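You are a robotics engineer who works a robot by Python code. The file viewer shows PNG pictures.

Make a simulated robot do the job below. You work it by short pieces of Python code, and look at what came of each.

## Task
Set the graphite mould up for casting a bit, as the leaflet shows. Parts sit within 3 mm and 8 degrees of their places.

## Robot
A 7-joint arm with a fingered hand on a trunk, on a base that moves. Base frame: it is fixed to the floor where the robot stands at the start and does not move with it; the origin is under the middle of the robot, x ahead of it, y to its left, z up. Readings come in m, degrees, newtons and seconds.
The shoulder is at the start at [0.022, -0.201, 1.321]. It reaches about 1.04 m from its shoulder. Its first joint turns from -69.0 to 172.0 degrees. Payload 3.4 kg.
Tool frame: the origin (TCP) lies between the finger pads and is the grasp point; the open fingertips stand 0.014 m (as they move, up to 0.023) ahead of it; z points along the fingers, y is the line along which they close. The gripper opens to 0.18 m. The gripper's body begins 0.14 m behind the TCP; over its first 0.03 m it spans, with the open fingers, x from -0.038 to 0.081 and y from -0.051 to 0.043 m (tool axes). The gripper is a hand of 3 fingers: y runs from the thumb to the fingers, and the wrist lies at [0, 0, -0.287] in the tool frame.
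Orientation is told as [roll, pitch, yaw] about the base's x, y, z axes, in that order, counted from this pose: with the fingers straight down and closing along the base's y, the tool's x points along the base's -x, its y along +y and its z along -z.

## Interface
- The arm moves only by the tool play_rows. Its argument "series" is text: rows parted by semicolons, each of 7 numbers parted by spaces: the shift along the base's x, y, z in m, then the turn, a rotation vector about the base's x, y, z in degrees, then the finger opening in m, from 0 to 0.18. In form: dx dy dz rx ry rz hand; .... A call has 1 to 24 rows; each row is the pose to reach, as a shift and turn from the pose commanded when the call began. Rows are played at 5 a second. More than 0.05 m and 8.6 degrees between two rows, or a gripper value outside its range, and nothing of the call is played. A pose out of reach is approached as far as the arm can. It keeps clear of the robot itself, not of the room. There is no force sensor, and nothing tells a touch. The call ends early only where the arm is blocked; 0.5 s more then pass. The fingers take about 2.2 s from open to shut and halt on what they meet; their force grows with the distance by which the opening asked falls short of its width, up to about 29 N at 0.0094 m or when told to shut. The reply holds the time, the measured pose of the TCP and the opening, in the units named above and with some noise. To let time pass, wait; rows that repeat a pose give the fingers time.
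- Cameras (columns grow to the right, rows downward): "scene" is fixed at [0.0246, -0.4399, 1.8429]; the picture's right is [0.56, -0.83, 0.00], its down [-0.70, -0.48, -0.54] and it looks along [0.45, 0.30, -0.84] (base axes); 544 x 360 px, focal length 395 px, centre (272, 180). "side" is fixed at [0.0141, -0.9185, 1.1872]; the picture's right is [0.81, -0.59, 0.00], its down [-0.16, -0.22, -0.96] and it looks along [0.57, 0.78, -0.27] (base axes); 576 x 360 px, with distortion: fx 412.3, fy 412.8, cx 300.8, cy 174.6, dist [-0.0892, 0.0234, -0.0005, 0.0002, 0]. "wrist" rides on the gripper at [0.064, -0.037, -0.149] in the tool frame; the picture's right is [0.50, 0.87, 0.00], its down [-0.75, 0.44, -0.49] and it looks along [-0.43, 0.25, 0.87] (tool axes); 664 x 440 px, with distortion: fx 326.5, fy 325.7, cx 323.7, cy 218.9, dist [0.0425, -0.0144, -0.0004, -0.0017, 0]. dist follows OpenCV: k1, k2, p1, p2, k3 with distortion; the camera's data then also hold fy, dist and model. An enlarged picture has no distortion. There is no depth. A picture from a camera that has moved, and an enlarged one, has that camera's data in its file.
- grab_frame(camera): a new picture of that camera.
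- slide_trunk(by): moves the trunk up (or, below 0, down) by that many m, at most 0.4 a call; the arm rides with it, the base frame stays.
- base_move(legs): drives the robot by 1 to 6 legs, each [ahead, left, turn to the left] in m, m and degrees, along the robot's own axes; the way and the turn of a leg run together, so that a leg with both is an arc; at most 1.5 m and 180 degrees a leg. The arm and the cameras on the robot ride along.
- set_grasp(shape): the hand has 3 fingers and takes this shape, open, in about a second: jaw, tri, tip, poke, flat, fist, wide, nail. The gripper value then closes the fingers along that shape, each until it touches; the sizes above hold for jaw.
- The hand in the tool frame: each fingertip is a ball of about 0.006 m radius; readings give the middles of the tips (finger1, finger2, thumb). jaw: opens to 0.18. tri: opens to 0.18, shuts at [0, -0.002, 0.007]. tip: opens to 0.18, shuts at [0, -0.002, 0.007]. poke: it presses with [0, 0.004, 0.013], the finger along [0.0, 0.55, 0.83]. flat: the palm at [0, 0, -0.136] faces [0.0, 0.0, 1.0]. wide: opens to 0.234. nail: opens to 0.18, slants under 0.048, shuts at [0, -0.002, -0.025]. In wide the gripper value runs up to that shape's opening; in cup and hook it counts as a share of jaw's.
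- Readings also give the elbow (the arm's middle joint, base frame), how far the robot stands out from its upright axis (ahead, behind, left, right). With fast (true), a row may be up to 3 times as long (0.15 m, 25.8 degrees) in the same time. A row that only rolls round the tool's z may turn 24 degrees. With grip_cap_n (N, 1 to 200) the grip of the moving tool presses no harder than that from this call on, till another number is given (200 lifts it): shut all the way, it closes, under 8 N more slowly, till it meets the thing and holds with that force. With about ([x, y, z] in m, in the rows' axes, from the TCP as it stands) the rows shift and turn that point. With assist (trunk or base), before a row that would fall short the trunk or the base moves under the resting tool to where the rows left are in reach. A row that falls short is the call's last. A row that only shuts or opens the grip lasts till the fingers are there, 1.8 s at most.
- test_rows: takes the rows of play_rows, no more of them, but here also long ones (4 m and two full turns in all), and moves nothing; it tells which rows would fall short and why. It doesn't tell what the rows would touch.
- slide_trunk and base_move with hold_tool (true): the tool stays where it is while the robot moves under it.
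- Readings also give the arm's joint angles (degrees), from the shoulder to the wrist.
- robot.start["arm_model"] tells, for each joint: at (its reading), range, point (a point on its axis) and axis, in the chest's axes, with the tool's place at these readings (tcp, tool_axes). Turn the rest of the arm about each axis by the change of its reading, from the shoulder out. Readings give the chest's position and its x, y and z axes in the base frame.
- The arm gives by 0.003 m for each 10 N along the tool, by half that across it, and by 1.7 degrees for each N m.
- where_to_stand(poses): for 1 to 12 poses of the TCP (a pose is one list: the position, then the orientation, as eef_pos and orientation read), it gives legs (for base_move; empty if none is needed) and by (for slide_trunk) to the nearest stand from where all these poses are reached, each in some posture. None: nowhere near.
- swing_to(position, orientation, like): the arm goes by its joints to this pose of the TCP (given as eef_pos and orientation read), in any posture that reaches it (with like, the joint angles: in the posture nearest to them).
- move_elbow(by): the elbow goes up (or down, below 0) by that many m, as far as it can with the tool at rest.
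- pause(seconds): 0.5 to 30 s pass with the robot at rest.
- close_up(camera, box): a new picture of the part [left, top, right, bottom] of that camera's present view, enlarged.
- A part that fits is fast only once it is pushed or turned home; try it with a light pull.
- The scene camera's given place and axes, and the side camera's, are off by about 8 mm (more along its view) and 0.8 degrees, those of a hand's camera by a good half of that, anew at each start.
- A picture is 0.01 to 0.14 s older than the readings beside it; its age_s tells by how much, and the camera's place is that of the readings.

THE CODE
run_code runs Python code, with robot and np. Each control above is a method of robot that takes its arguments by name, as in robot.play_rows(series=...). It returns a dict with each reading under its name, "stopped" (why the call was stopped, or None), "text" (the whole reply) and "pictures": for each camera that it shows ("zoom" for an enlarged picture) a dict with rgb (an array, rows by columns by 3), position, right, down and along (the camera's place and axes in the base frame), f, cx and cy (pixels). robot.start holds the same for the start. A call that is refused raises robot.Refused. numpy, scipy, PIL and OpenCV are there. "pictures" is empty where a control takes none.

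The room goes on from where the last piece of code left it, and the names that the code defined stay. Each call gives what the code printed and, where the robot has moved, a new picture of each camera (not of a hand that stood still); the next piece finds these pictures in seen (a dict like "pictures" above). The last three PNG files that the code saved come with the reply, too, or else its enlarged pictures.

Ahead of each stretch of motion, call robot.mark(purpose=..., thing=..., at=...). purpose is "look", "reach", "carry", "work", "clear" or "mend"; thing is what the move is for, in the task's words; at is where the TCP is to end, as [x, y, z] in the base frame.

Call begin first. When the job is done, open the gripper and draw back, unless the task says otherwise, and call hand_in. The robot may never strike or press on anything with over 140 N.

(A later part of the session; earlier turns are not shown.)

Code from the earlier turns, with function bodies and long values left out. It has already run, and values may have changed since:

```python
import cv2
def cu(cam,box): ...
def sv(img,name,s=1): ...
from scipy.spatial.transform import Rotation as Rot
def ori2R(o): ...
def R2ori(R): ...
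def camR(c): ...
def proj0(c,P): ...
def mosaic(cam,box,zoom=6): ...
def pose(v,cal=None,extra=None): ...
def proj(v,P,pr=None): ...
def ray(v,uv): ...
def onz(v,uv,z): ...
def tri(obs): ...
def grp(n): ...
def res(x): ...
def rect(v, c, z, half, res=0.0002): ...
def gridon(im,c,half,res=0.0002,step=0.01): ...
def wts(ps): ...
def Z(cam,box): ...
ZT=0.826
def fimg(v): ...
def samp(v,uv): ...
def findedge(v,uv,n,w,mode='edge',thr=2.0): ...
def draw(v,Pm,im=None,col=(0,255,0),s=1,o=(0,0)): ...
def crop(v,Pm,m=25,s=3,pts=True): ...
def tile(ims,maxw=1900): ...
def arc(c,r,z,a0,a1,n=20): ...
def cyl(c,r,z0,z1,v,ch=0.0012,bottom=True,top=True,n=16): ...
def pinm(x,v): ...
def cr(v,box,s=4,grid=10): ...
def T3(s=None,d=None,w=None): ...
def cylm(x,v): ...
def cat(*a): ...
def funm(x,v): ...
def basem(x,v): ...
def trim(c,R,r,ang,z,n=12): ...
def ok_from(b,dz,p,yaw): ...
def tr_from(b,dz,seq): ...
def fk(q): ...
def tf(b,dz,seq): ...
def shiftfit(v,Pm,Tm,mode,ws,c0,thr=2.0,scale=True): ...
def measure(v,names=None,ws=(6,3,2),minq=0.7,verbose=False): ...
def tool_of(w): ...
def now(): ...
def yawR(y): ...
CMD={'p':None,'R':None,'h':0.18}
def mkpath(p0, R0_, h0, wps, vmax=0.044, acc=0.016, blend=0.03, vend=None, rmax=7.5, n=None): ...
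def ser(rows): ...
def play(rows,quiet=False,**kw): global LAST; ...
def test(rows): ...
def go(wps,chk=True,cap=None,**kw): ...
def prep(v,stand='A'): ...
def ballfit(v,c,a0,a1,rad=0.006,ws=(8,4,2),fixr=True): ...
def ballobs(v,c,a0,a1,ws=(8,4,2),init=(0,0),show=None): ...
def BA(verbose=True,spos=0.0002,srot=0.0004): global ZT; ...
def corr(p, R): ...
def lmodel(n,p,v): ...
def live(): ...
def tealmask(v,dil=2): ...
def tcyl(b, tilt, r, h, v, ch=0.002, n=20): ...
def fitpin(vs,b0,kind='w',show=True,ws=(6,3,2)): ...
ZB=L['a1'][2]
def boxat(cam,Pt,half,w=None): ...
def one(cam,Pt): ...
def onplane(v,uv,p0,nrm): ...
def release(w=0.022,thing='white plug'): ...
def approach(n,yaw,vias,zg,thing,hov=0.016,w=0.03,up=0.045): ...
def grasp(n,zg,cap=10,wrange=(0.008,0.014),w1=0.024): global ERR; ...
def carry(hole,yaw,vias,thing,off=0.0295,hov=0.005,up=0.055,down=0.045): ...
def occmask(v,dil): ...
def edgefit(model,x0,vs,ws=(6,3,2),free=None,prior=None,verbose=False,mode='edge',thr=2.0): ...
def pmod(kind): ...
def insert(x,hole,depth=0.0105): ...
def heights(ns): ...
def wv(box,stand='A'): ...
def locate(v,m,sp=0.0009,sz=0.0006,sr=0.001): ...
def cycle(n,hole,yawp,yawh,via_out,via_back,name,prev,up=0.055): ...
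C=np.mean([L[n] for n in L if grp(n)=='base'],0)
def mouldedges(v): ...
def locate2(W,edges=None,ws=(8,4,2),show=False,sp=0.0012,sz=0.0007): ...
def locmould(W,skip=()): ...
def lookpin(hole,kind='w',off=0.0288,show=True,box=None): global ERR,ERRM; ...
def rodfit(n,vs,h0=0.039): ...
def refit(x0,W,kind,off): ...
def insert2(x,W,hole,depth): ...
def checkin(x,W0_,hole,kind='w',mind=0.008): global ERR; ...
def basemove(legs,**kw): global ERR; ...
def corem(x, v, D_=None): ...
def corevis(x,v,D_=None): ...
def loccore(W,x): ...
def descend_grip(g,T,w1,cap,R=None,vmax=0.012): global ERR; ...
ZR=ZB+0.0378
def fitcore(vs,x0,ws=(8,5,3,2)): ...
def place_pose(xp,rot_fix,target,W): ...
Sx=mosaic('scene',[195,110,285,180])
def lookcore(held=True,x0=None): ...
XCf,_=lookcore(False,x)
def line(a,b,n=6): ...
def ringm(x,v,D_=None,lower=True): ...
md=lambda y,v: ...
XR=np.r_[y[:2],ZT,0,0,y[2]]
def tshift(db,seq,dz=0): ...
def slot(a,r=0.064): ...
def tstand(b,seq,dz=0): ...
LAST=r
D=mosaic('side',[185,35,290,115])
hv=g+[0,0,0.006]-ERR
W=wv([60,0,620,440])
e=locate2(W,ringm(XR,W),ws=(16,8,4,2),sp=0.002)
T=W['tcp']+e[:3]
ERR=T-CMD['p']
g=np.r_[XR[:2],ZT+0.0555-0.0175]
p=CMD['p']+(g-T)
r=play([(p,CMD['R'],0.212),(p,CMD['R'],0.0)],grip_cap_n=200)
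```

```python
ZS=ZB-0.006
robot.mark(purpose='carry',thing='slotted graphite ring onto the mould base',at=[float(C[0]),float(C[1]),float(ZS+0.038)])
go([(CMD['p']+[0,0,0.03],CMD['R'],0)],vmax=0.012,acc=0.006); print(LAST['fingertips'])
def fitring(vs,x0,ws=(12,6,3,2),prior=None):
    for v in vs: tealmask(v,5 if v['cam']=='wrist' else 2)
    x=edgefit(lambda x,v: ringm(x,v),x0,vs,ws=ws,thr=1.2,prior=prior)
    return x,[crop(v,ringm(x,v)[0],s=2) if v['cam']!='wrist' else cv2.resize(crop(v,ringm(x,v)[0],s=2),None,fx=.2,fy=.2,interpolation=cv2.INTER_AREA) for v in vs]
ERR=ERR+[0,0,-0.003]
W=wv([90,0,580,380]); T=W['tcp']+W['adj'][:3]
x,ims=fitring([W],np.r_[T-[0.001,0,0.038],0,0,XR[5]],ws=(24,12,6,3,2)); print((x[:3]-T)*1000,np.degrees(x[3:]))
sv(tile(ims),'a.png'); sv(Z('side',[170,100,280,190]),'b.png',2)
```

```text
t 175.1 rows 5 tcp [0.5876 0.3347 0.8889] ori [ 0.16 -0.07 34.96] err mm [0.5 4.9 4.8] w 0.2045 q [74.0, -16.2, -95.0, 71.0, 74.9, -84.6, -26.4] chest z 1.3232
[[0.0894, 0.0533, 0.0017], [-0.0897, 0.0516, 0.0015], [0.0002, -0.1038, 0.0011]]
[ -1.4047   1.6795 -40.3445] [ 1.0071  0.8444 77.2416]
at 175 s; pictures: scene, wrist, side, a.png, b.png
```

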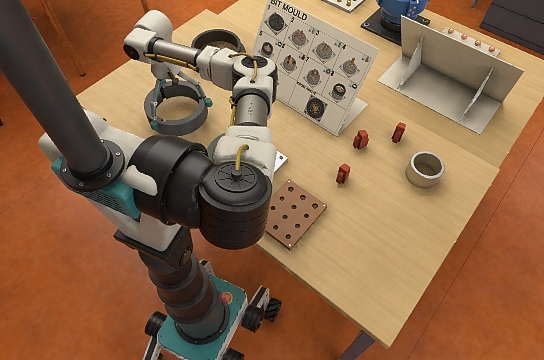

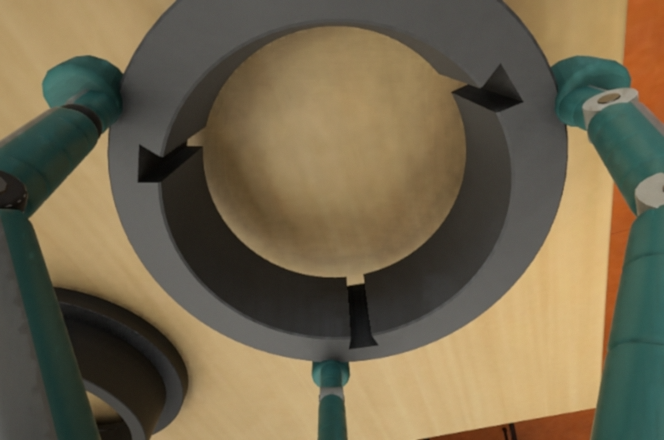

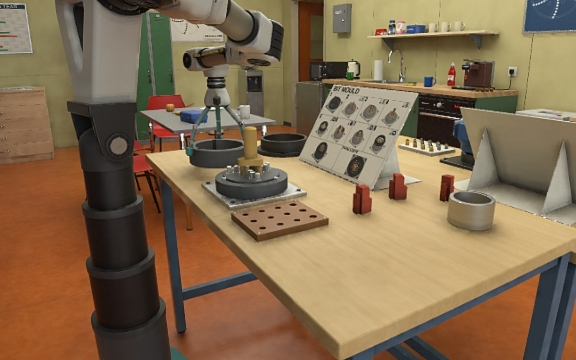

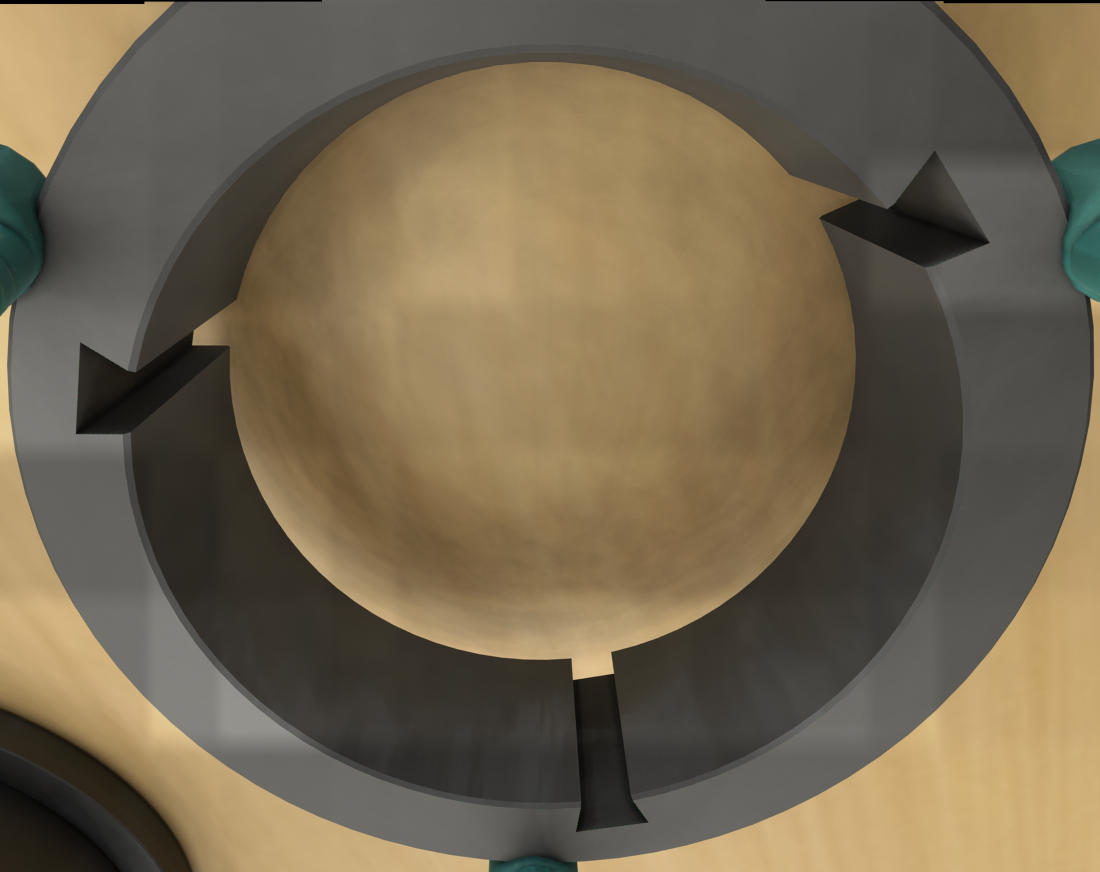

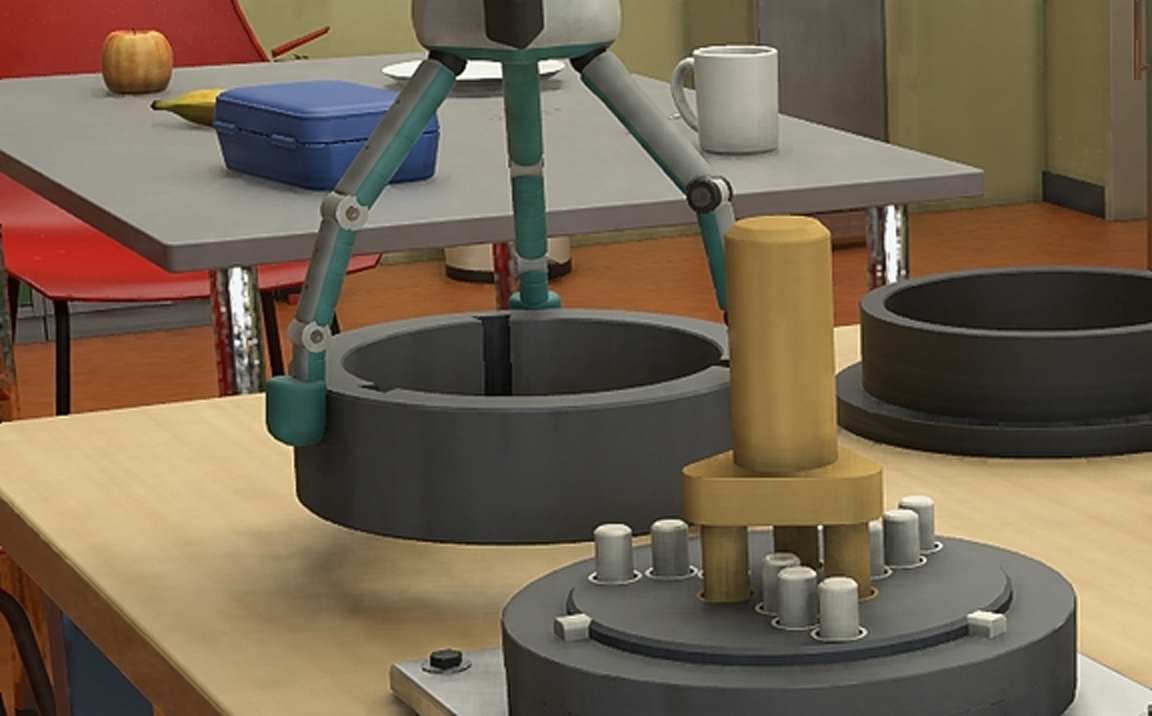

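```python
def objR(x): return Rot.from_rotvec([x[3],x[4],0]).as_matrix()@Rot.from_euler('z',x[5]).as_matrix()
AK=np.radians(55.1)
Q=Rot.from_euler('z',AK).as_matrix()@objR(x).T
Tn=np.r_[C[:2],ZB+0.007]+Q@(T-x[:3]); Rn=Q@CMD['R']; print(Tn,R2ori(Rn))
ERRM=np.array([-0.0005,0.0035,0.004]); hv=Tn-ERRM; p0=CMD['p'].copy(); ztop=1.07
go([((p0[0]-0.002,p0[1]-0.02,ztop-0.04),None,0),((p0[0]-0.01,p0[1]-0.085,ztop),None),((hv[0],hv[1],ztop+0.003),Rn),(hv,Rn,0)],blend=0.035,vmax=0.032,acc=0.011,vend=0.008)
print(LAST['fingertips'])
ERR=ERRM; xh=(W['Rt'].T@(x[:3]-T),W['Rt'].T@objR(x))
W=wv([90,0,580,380]); D=mosaic('side',[200,125,305,200]); Sx=mosaic('scene',[190,100,285,190])
sv(W,'a.png',0.4); sv(D,'b.png',2); sv(Sx,'c.png',2)
```

```text
[0.5522 0.0537 0.9207] [-1.3093 -0.114  12.8597]
STOPPED t: 179.8
eef_pos: [0.5588, 0.0579, 1.014]
orientation: [-0.5, -1.6, 13.0]
width: 0.0042
shape: wide
fingertips: [[0.0028, 0.0008, 0.0056], [-0.0029, 0.0016, 0.0059], [-0.0001, -0.0046, 0.0046]]
joint angles: [82.9, 25.8, -86.2, 129.9, 83.6, -95.8, 10.6]
elbow: [0.6034, -0.3005, 1.2714]
joints allow a turn about the tool's z of: [160.0, -180.0]
trunk travel left (down, up): [-0.425, 0.117]
robot x, y, heading: [0.1677, -0.0354, 10.2]
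stands out: [0.454, 0.286, 0.26, 0.409]
chest position: [0.1725, -0.0371, 1.3177]
chest axes: [[0.9845, 0.1752, -0.0097], [-0.1752, 0.9845, 0.0037], [0.0102, -0.0019, 0.9999]]
stopped in row 21: the arm was blocked; the commanded pose is now the measured one
Traceback (most recent call last):
  File "code71", line 7, in <module>
    go([((p0[0]-0.002,p0[1]-0.02,ztop-0.04),None,0),((p0[0]-0.01,p0[1]-0.085,ztop),None),((hv[0],hv[1],ztop+0.003),Rn),(hv,Rn,0)],blend=0.035,vmax=0.032,acc=0.011,vend=0.008)
    ~~^^^^^^^^^^^^^^^^^^^^^^^^^^^^^^^^^^^^^^^^^^^^^^^^^^^^^^^^^^^^^^^^^^^^^^^^^^^^^^^^^^^^^^^^^^^^^^^^^^^^^^^^^^^^^^^^^^^^^^^^^^^^^^^^^^^^^^^^^^^^^^^^^^^^^^^^^^^^^^^^^^^^^^^^
  File "code23", line 60, in go
    return play(rows,**({'grip_cap_n':cap} if cap else {}))
  File "code23", line 47, in play
    if r['stopped']: print('STOPPED',r['text']); raise RuntimeError('stopped')
                                                 ^^^^^^^^^^^^^^^^^^^^^^^^^^^^^
RuntimeError: stopped
at 180 s; pictures: scene, wrist, side
```

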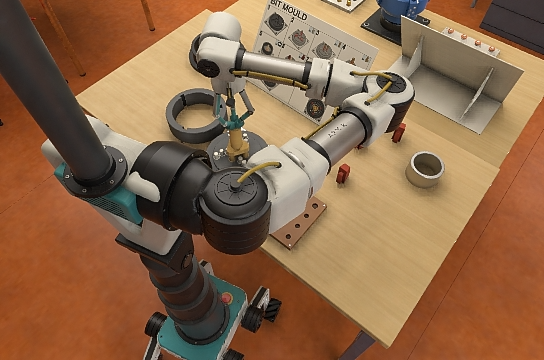

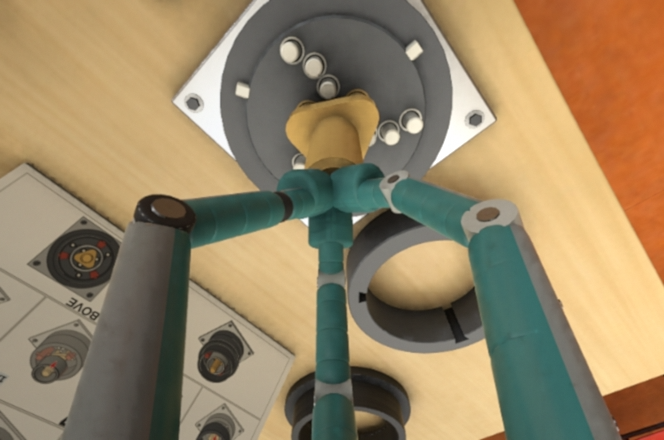

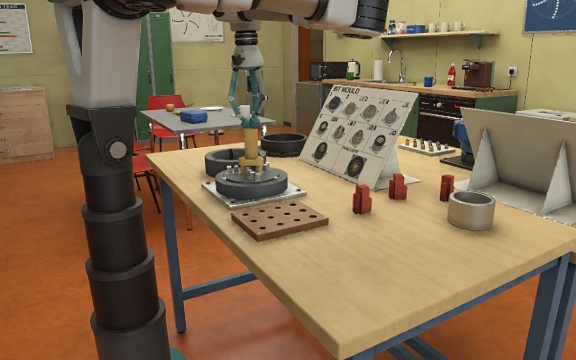

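```python
print(LAST['text'][-300:])
CMD['p'],CMD['R']=now(); CMD['h']=0.0; ERR=np.zeros(3)
D=mosaic('side',[190,105,310,200]); Sx=mosaic('scene',[155,80,280,180]); W=wv([170,0,520,380])
sv(D,'a.png',2); sv(Sx,'b.png',2); sv(W,'c.png',0.6)
```

```text
ot x, y, heading: [0.1677, -0.0354, 10.2]
stands out: [0.454, 0.286, 0.26, 0.409]
chest position: [0.1725, -0.0371, 1.3177]
chest axes: [[0.9845, 0.1752, -0.0097], [-0.1752, 0.9845, 0.0037], [0.0102, -0.0019, 0.9999]]
stopped in row 21: the arm was blocked; the commanded pose is now the measured one
at 180 s; pictures: a.png, b.png, c.png
```

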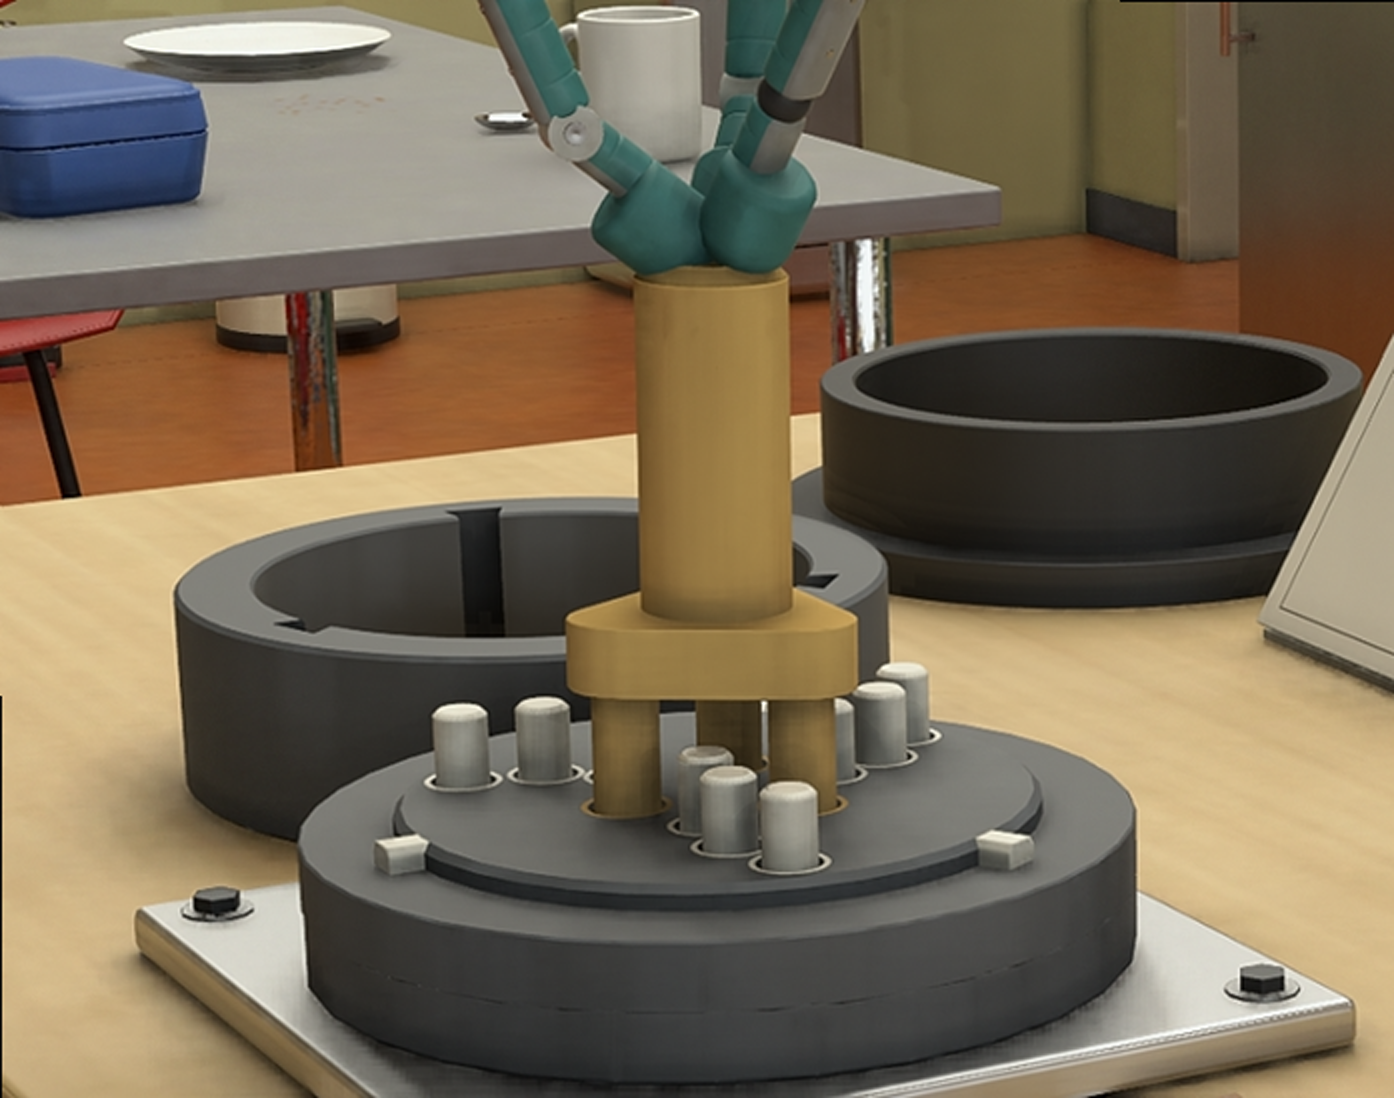

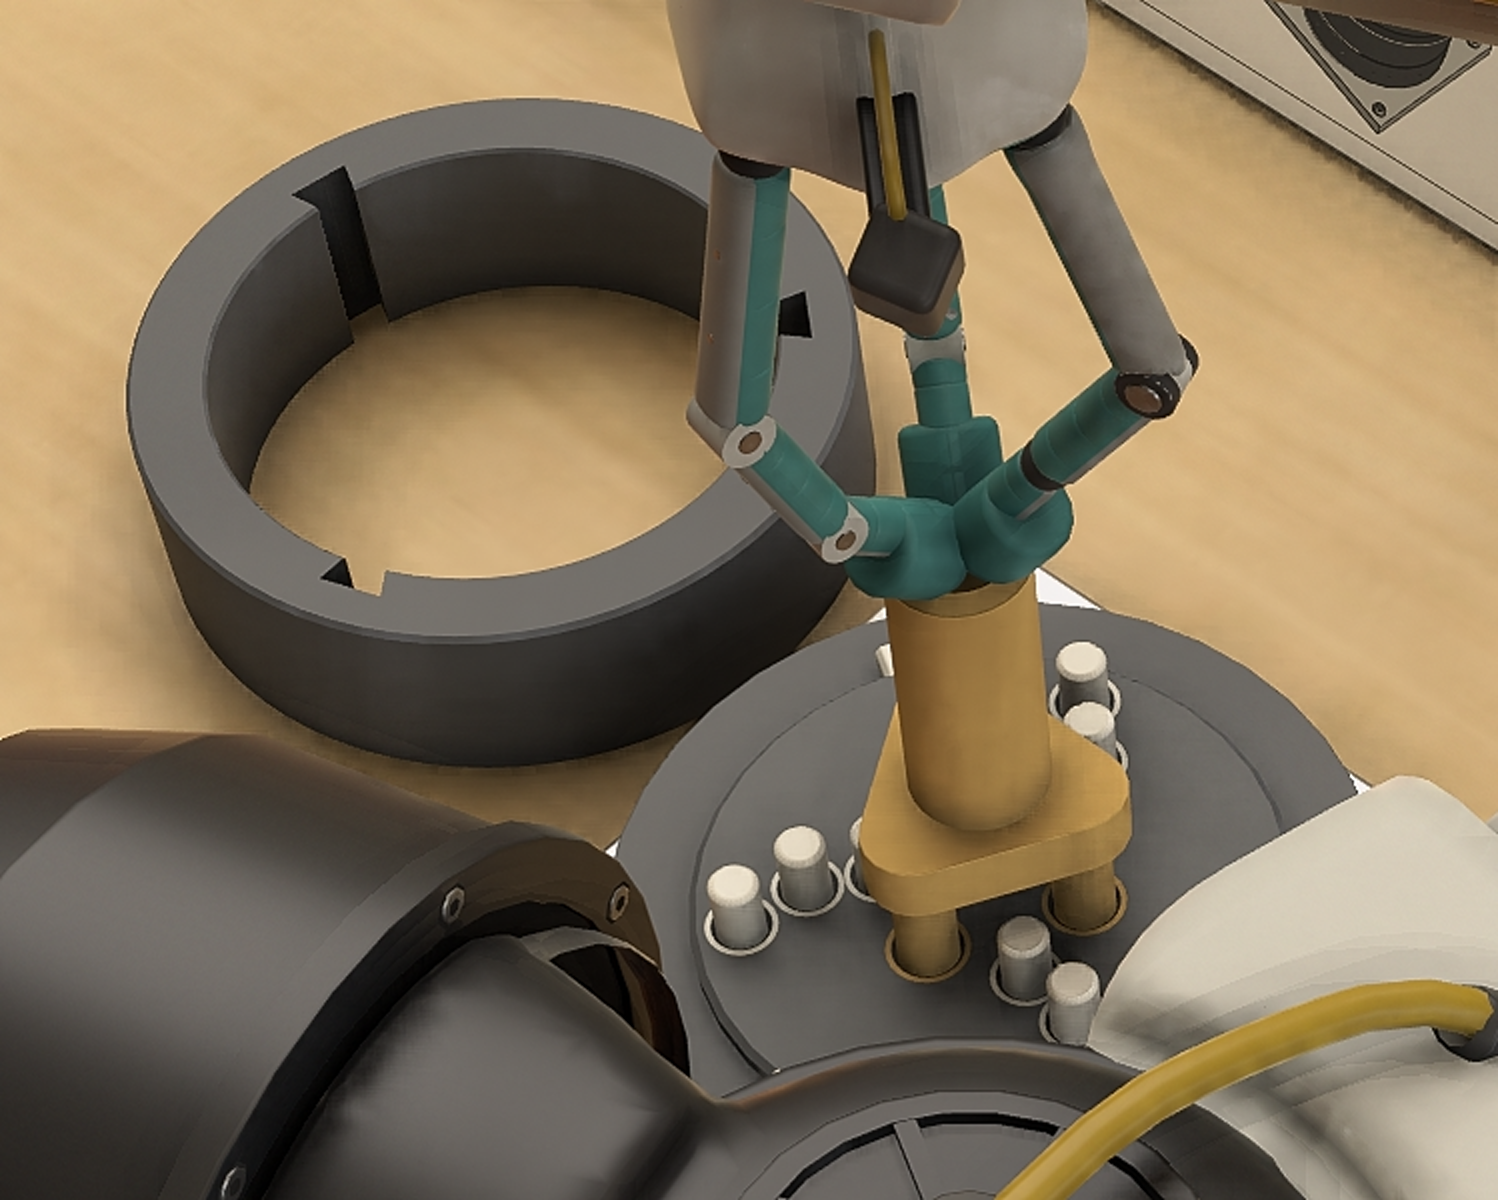

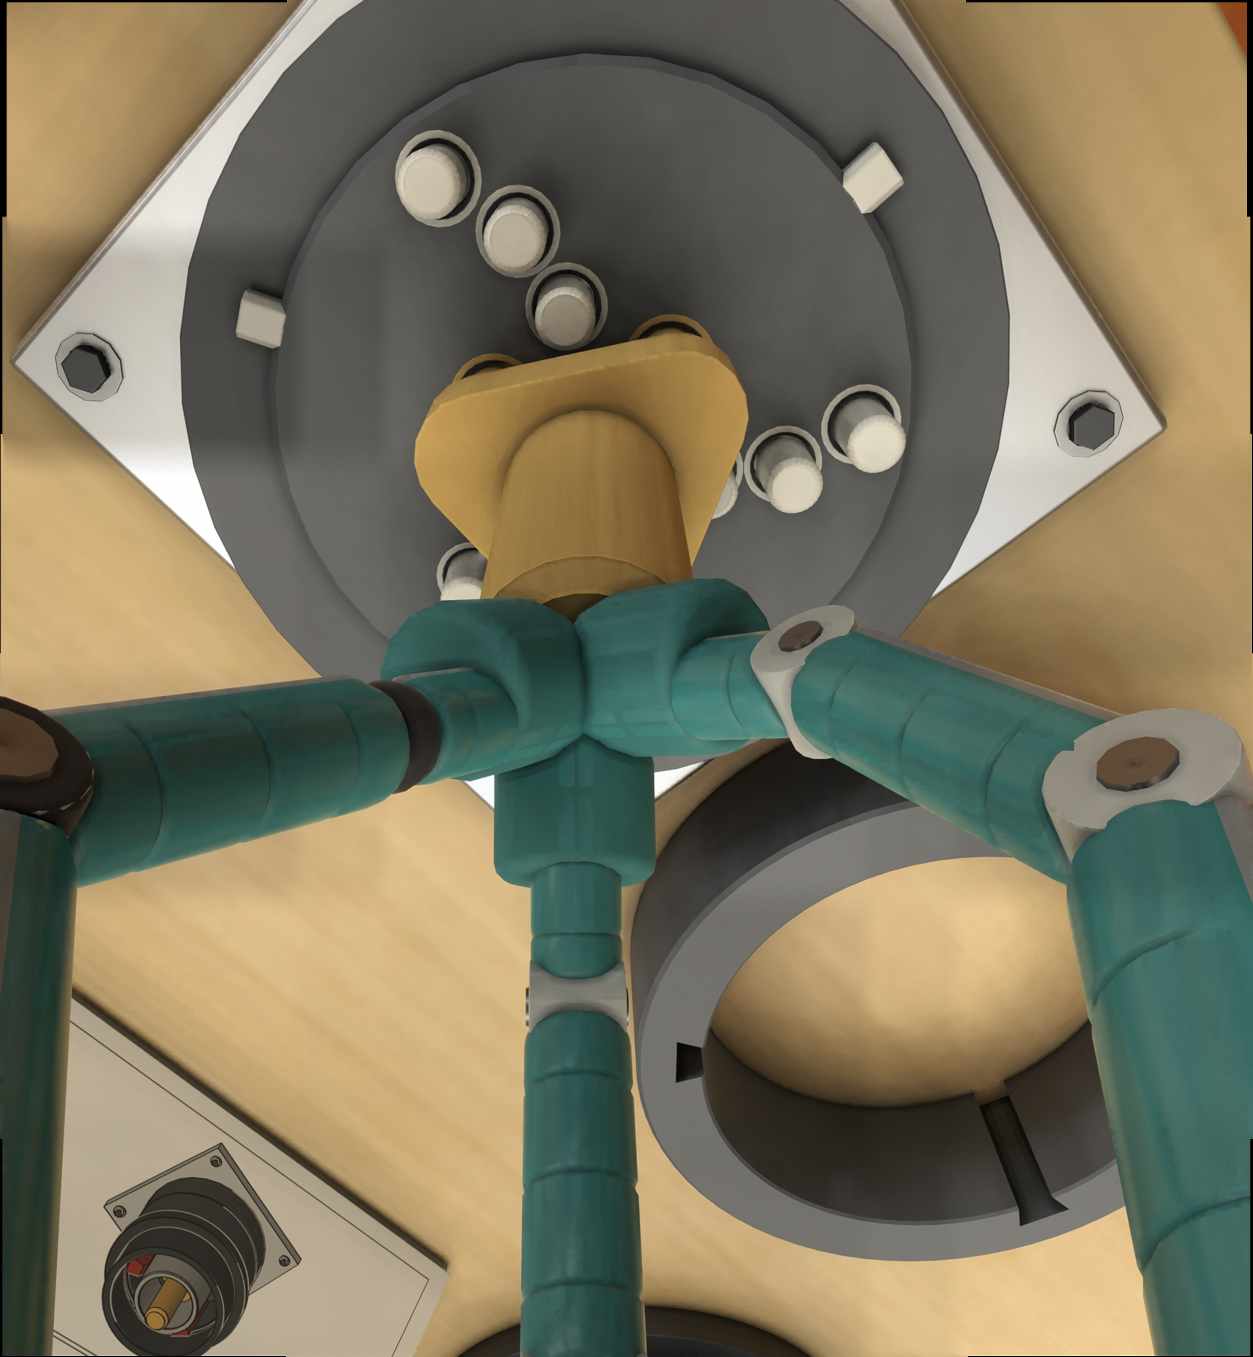

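```python
m=measure(W,['c1','c2','c3'],ws=(30,14,6,3,2),minq=0.55); print(m.keys()); locate(W,m,sr=0.002); e=locate2(W,ws=(3,2)); T=W['tcp']+e[:3]; print(T,e[:3]*1000)
xc,ims=fitcore([W,D,Sx],XCf); print('core',(xc[:3]-[C[0],C[1],ZR])*1000,np.degrees(xc[3:]))
c0=onz(Sx,(495/2,365/2),ZT+0.0555); s0=onz(Sx,(320/2,180/2),ZT+0.0555); a0=np.arctan2(*(s0-c0)[[1,0]]); print(c0,np.degrees(a0))
XR2,ims=fitring([Sx,D,W],np.r_[c0[:2],ZT,0,0,a0],ws=(20,10,5,3,2)); print(XR2[:3],np.degrees(XR2[3:]))
sv(tile(ims[:2]),'a.png')
import glob,os
fs=sorted(glob.glob('*_zoom.png'),key=lambda s:int(s.split('_')[0])); print(len(fs),fs[-3:],sorted(glob.glob('*side*'))[-5:])
```

```text
dict_keys(['c1', 'c2', 'c3'])
[0.5576 0.0565 1.0128] [ 0.2394 -0.3516  0.4625]
core [ 1.167   0.6567 -9.1366] [-0.5363  1.64   55.0289]
[0.6131 0.2722 0.8772] 73.7841784471305
[0.6153 0.2751 0.8217] [-0.0314 -0.0038 74.8505]
0 [] []
at 180 s; pictures: a.png
```

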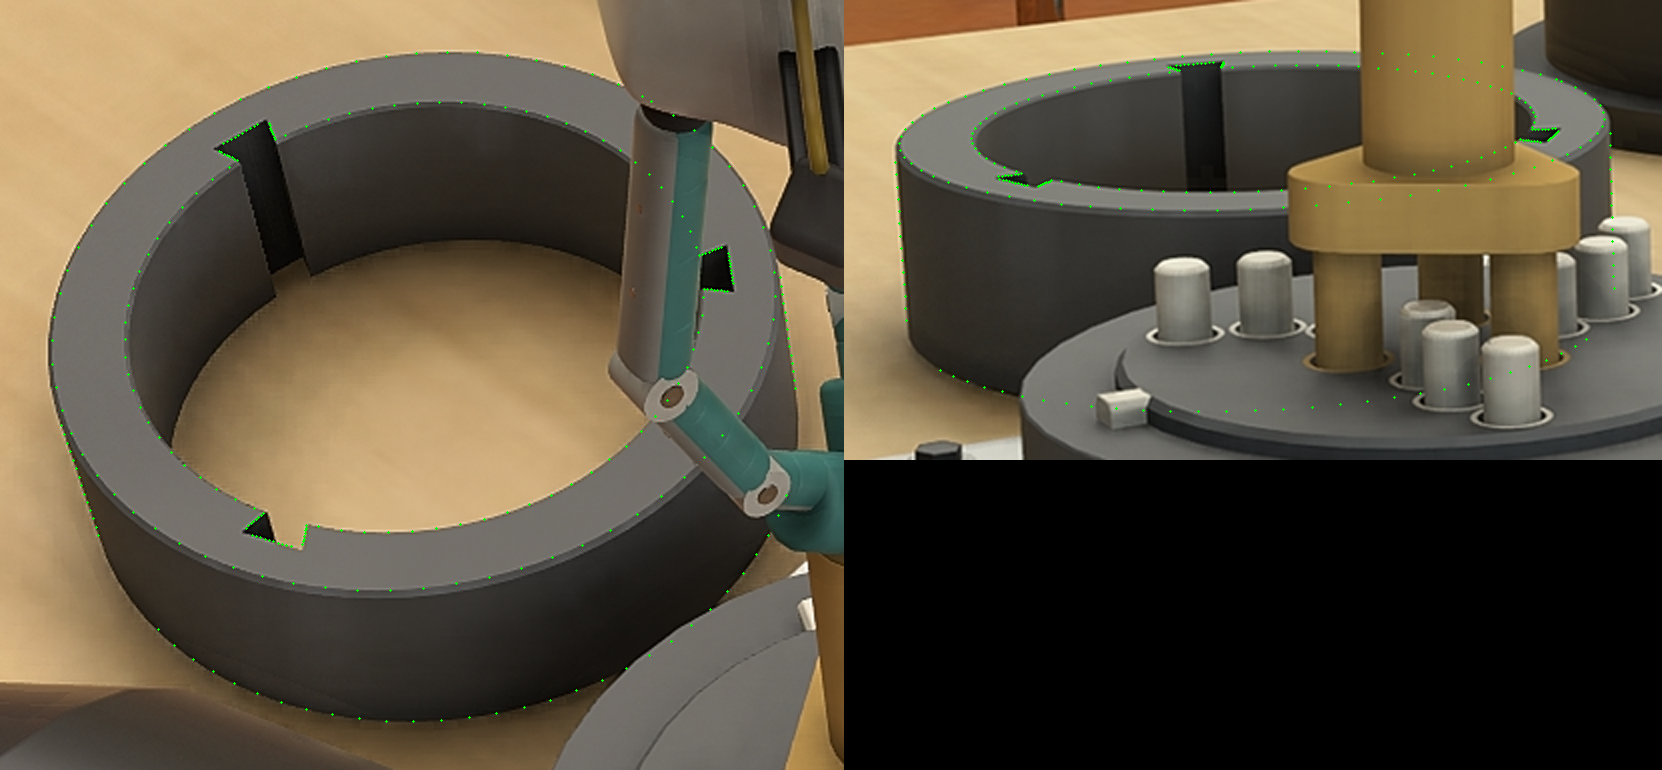

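```python
CMD['p']=T.copy(); ERR=np.zeros(3)
YW=46; t=np.array([np.cos(np.radians(270+YW)),np.sin(np.radians(270+YW)),0])
Rg_=Rot.from_rotvec(np.radians(6)*np.cross([0,0,1.],t)).as_matrix()@yawR(YW)
g=np.r_[XR2[:2]+0.0008*t[:2],ZT+0.0555-0.026]
robot.mark(purpose='mend',thing='slotted graphite ring, picked up again',at=list(map(float,g)))
p0=CMD['p'].copy()
go([(p0+[0,0,0.02],CMD['R'],0.0),(p0+[0,0,0.045],None,0.02),((0.585,0.17,1.06),None,0.17),(np.r_[g[:2],1.02],Rg_,0.234)],blend=0.025,vmax=0.026,acc=0.01)
print(LAST['fingertips'])
W=wv([60,0,620,440]); tealmask(W,5); e=locate2(W,ringm(XR2,W),ws=(24,12,6,3,2),sp=0.003,sz=0.002); T=W['tcp']+e[:3]; ERR=T-CMD['p']; print(e[:3]*1000,ERR*1000,(g-T)*1000)
xc,_=lookcore(False,XCf)
```

```text
t 184.1 rows 14 tcp [0.6169 0.2761 1.015 ] ori [ 5.84  0.1  46.13] err mm [ 1.   1.5 -5. ] w 0.2141 q [83.7, -3.3, -84.5, 85.7, 86.3, -90.9, -37.4] chest z 1.3209
[[0.0993, 0.0567, -0.0051], [-0.0996, 0.0568, -0.0054], [-0.0001, -0.1151, -0.0053]]
[-1.0848 -0.3775  1.4729] [-0.1558  1.2223 -3.5055] [   0.1558   -1.2223 -165.3335]
[ 0.0136  0.2086 -9.4627] [ 0.0467  0.0717 56.145 ]
at 184 s; pictures: scene, wrist, side, a.png
```

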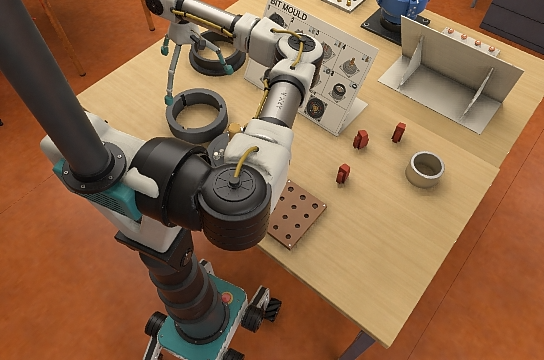

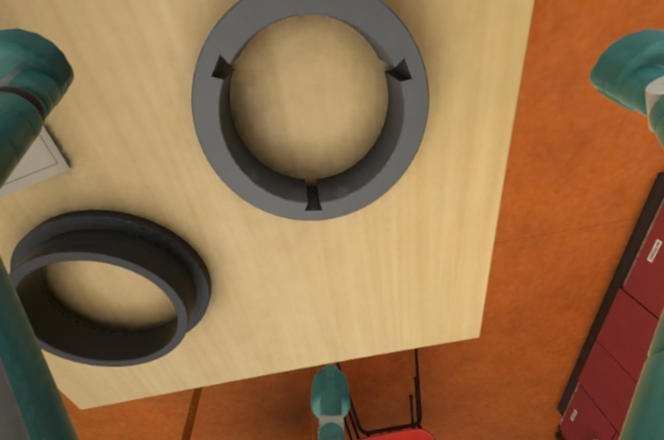

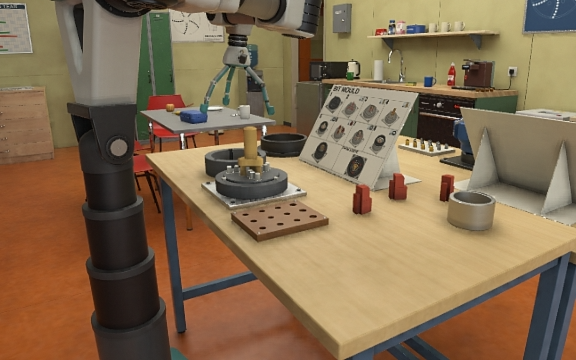

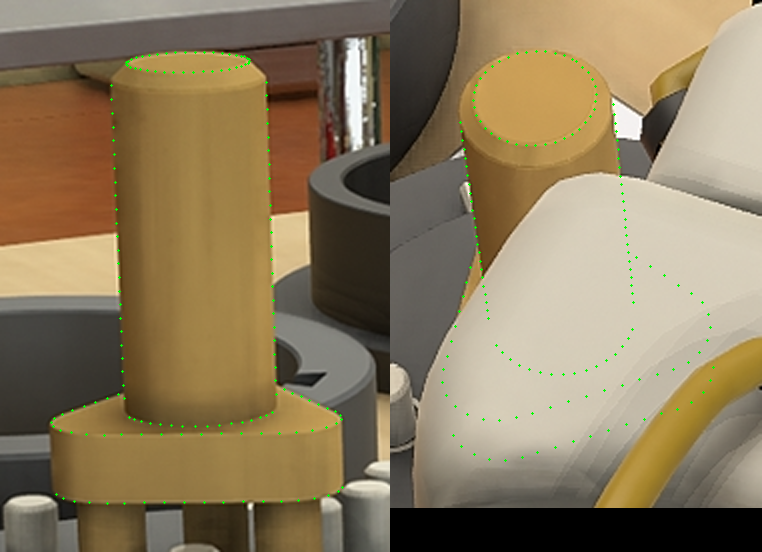

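```python
CMD['h']=0.234
p=g-ERR+[0,0,0.003]
r=go([(p+[0,0,0.05],Rg_,0.234),(p,Rg_,0.23)],vmax=0.034,vend=0.008,blend=0.01); print(r['fingertips'])
W=wv([60,0,620,400]); tealmask(W,5); e=locate2(W,ringm(XR2,W),ws=(24,12,6,3,2),sp=0.003,sz=0.002); T=W['tcp']+e[:3]; ERR=T-CMD['p']; print(e[:3]*1000,ERR*1000,(g-T)*1000)
assert np.abs(g-T).max()<0.007
p=CMD['p']+(g-T)
r=play([(p,CMD['R'],0.218),(p,CMD['R'],0.0)],grip_cap_n=200); print(r['fingertips'])
DG=mosaic('side',[185,105,300,190]); sv(DG,'a.png',2)
WG=wv([0,0,664,420]); tealmask(WG,5); e=locate2(WG,ringm(XR2,WG),ws=(24,12,6,3,2),sp=0.003,sz=0.002); TG=WG['tcp']+e[:3]; print((TG-g)*1000); sv(WG,'b.png',0.4)
```

```text
t 186.2 rows 8 tcp [0.6165 0.2764 0.8539] ori [ 5.83  0.07 46.24] err mm [ 0.5  3.1 -3.7] w 0.2316 q [72.0, -4.8, -94.5, 78.3, 76.4, -79.4, -41.9] chest z 1.318
[[0.1059, 0.0604, -0.0088], [-0.1066, 0.0613, -0.0089], [-0.001, -0.1237, -0.0086]]
[-0.9036 -0.9213  0.0394] [-0.4111  2.1554 -3.6782] [ 0.2554 -0.9331 -2.8273]
t 188.0 rows 2 tcp [0.6171 0.2752 0.8525] ori [ 5.92 -0.02 45.98] err mm [ 0.8  2.8 -2.3] w 0.2092 q [71.8, -4.5, -94.6, 78.4, 76.1, -79.2, -41.9] chest z 1.3177
[[0.0909, 0.0545, 0.001], [-0.0907, 0.0538, -0.0004], [-0.0003, -0.1023, 0.0002]]
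[ 1.0667 -1.0817  0.6471]
at 188 s; pictures: scene, wrist, side, a.png, b.png
```

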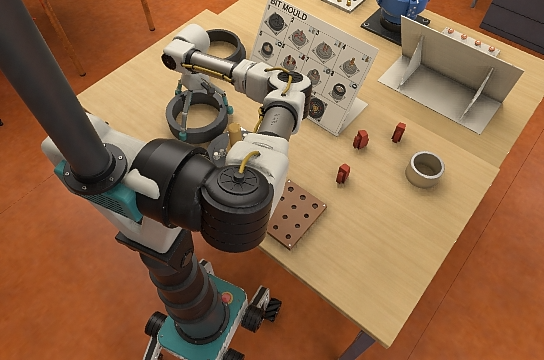

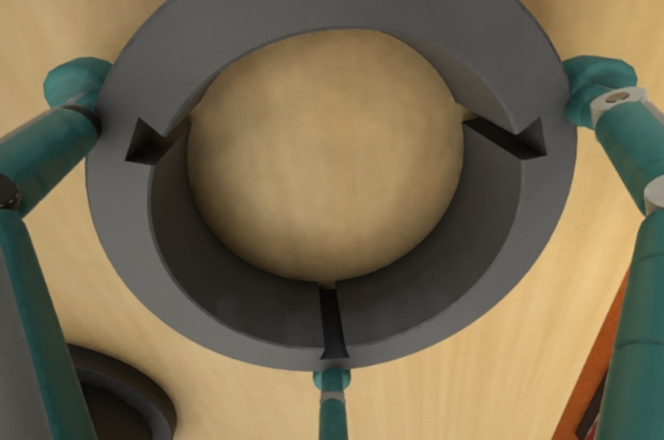

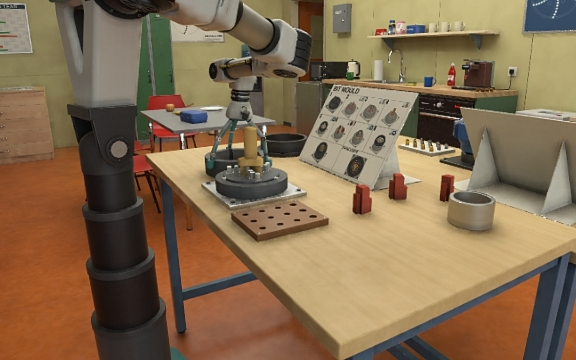

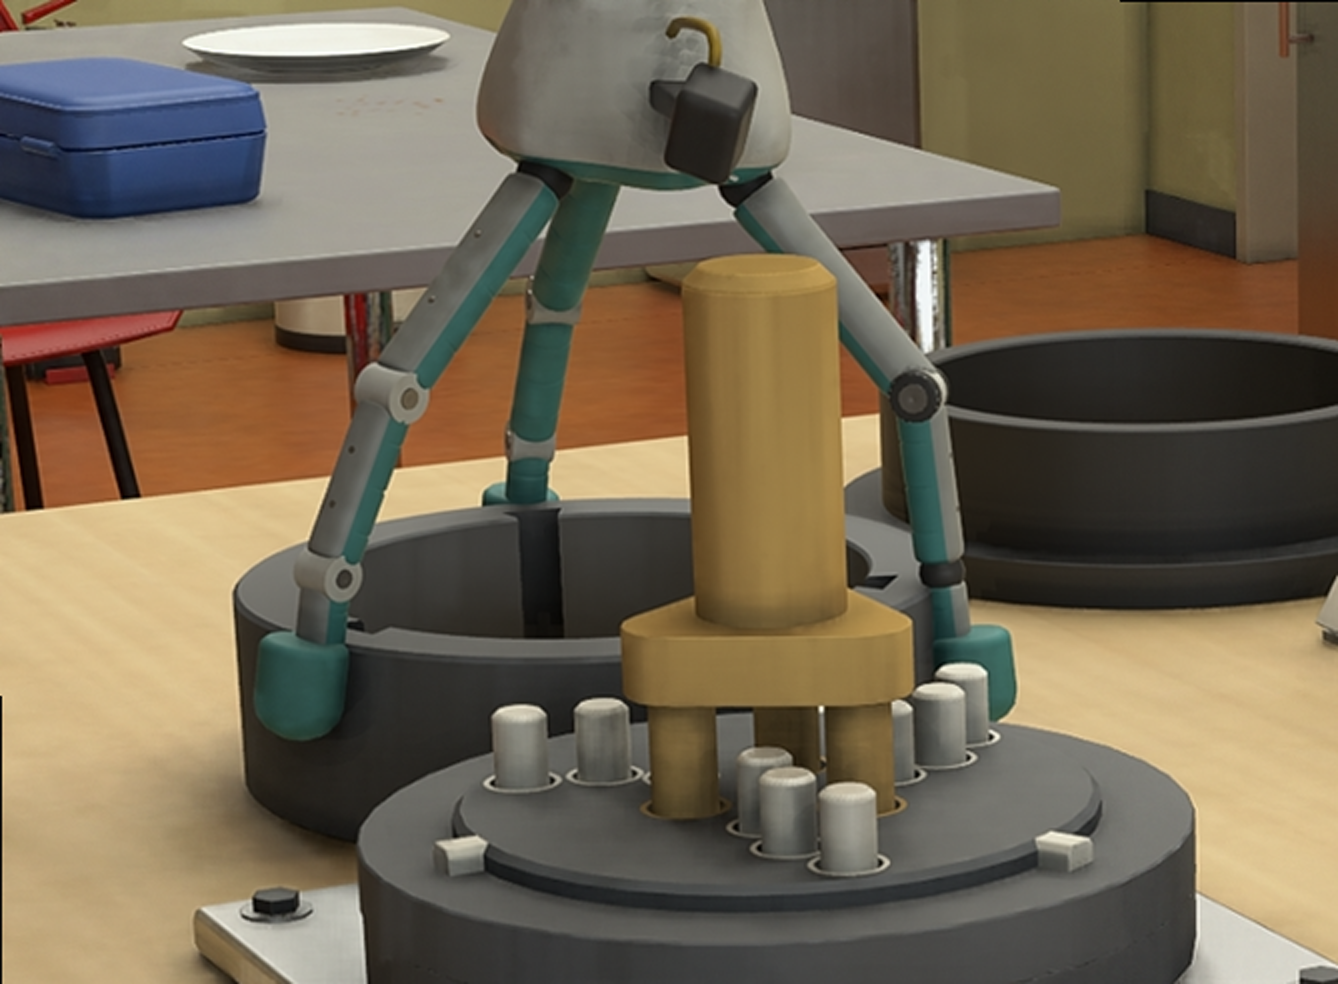

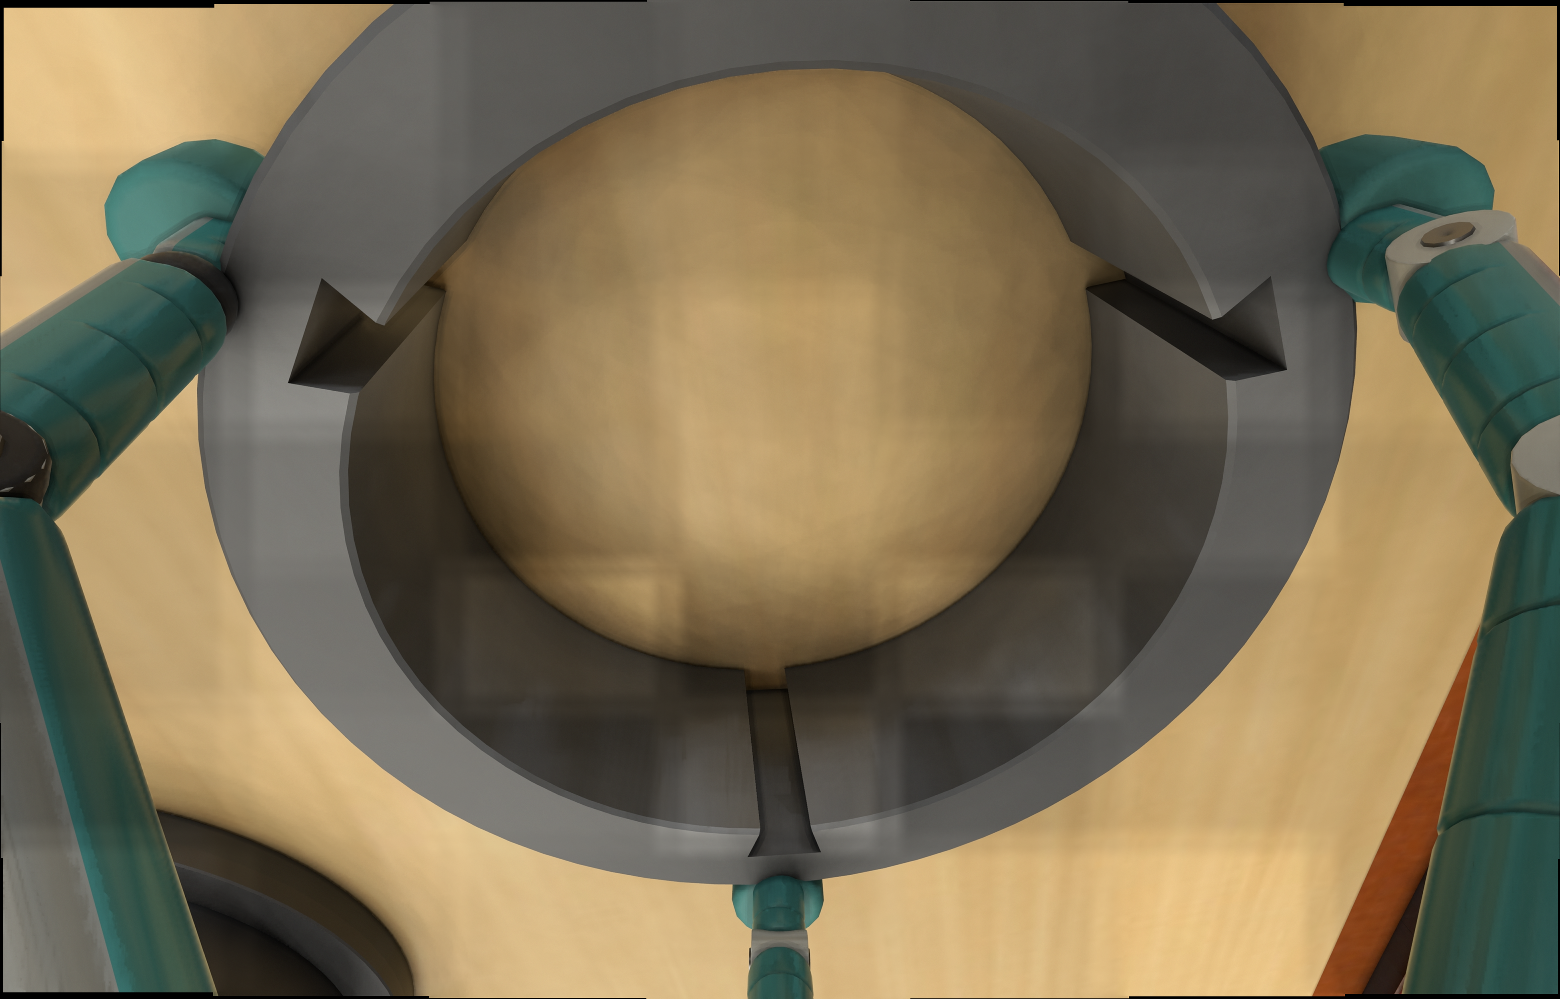

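```python
def inhand(W,x):
    T=W['tcp']+W['adj'][:3]; Rt=Rot.from_rotvec(W['adj'][3:]).as_matrix()@W['Rt']; return Rt.T@(x[:3]-T),Rt.T@objR(x)
def x_from(W,h):
    T=W['tcp']+W['adj'][:3]; Rt=Rot.from_rotvec(W['adj'][3:]).as_matrix()@W['Rt']; R_=Rt@h[1]; z=R_[:,2]; tl=np.cross([0,0,1.],z); tl=tl/(np.linalg.norm(tl)+1e-12)*np.arccos(min(1,z[2]))
    Rz=Rot.from_rotvec(tl).as_matrix().T@R_; return np.r_[T+Rt@h[0],tl[:2],np.arctan2(Rz[1,0],Rz[0,0])]
HG=inhand(WG,XR2)
def ringslip(href,hguess=None):
    W=prep(mosaic('wrist',[70,0,600,390],zoom=3)); W['sig']=1.2; W['adj']=np.r_[0.7*(CMD['p']+ERR-W['tcp']),0,0,0]
    x,ims=fitring([W],x_from(W,hguess or href),ws=(14,8,4,2)); h=inhand(W,x); sl=[]
    for a in (30,150,270):
        u=np.array([np.cos(np.radians(a)),np.sin(np.radians(a)),0]); q=href[1].T@u; q[2]=0; q=0.1*q/np.linalg.norm(q)+[0,0,0.0555]
        sl.append(((h[0]+h[1]@q)-(href[0]+href[1]@q))[2]*1000)
    print('slip at finger1, finger2, thumb (mm)',np.round(sl,2),'ring',x[:3],np.degrees(x[3:]).round(2),'tips',LAST['fingertips'],LAST['width']); sv(draw(W,ringm(x,W)[0]),'a.png',0.7)
    return h,x,W
robot.mark(purpose='mend',thing='slotted graphite ring onto the mould base',at=[float(C[0]),float(C[1]),float(ZS+0.030)])
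go([(CMD['p']+[0,0,0.016],CMD['R'],0)],vmax=0.003,acc=0.002,chk=False)
h1,x,W=ringslip(HG)
D=mosaic('side',[185,105,300,190]); Sx=mosaic('scene',[155,80,245,150]); xw,_=fitring([D,Sx],x); print('world',(xw[:3]-XR2[:3])*1000,np.degrees(xw[3:])); sv(D,'b.png',2)
```

```text
t 189.7 rows 7 tcp [0.6177 0.2757 0.8667] ori [ 5.85  0.13 46.04] err mm [ 1.4  3.3 -4.1] w 0.2094 q [72.8, -4.2, -93.6, 79.9, 76.7, -80.5, -41.1] chest z 1.3169
slip at finger1, finger2, thumb (mm) [0.94 0.67 0.56] ring [0.6148 0.2763 0.8362] [-0.18 -0.09 74.92] tips [[0.0911, 0.054, 0.0018], [-0.0904, 0.0541, 0.0], [-0.0003, -0.1023, 0.0002]] 0.2094
world [-0.1818  1.2654 13.4469] [-0.2502 -0.1068 75.0304]
at 190 s; pictures: scene, wrist, side, a.png, b.png
```

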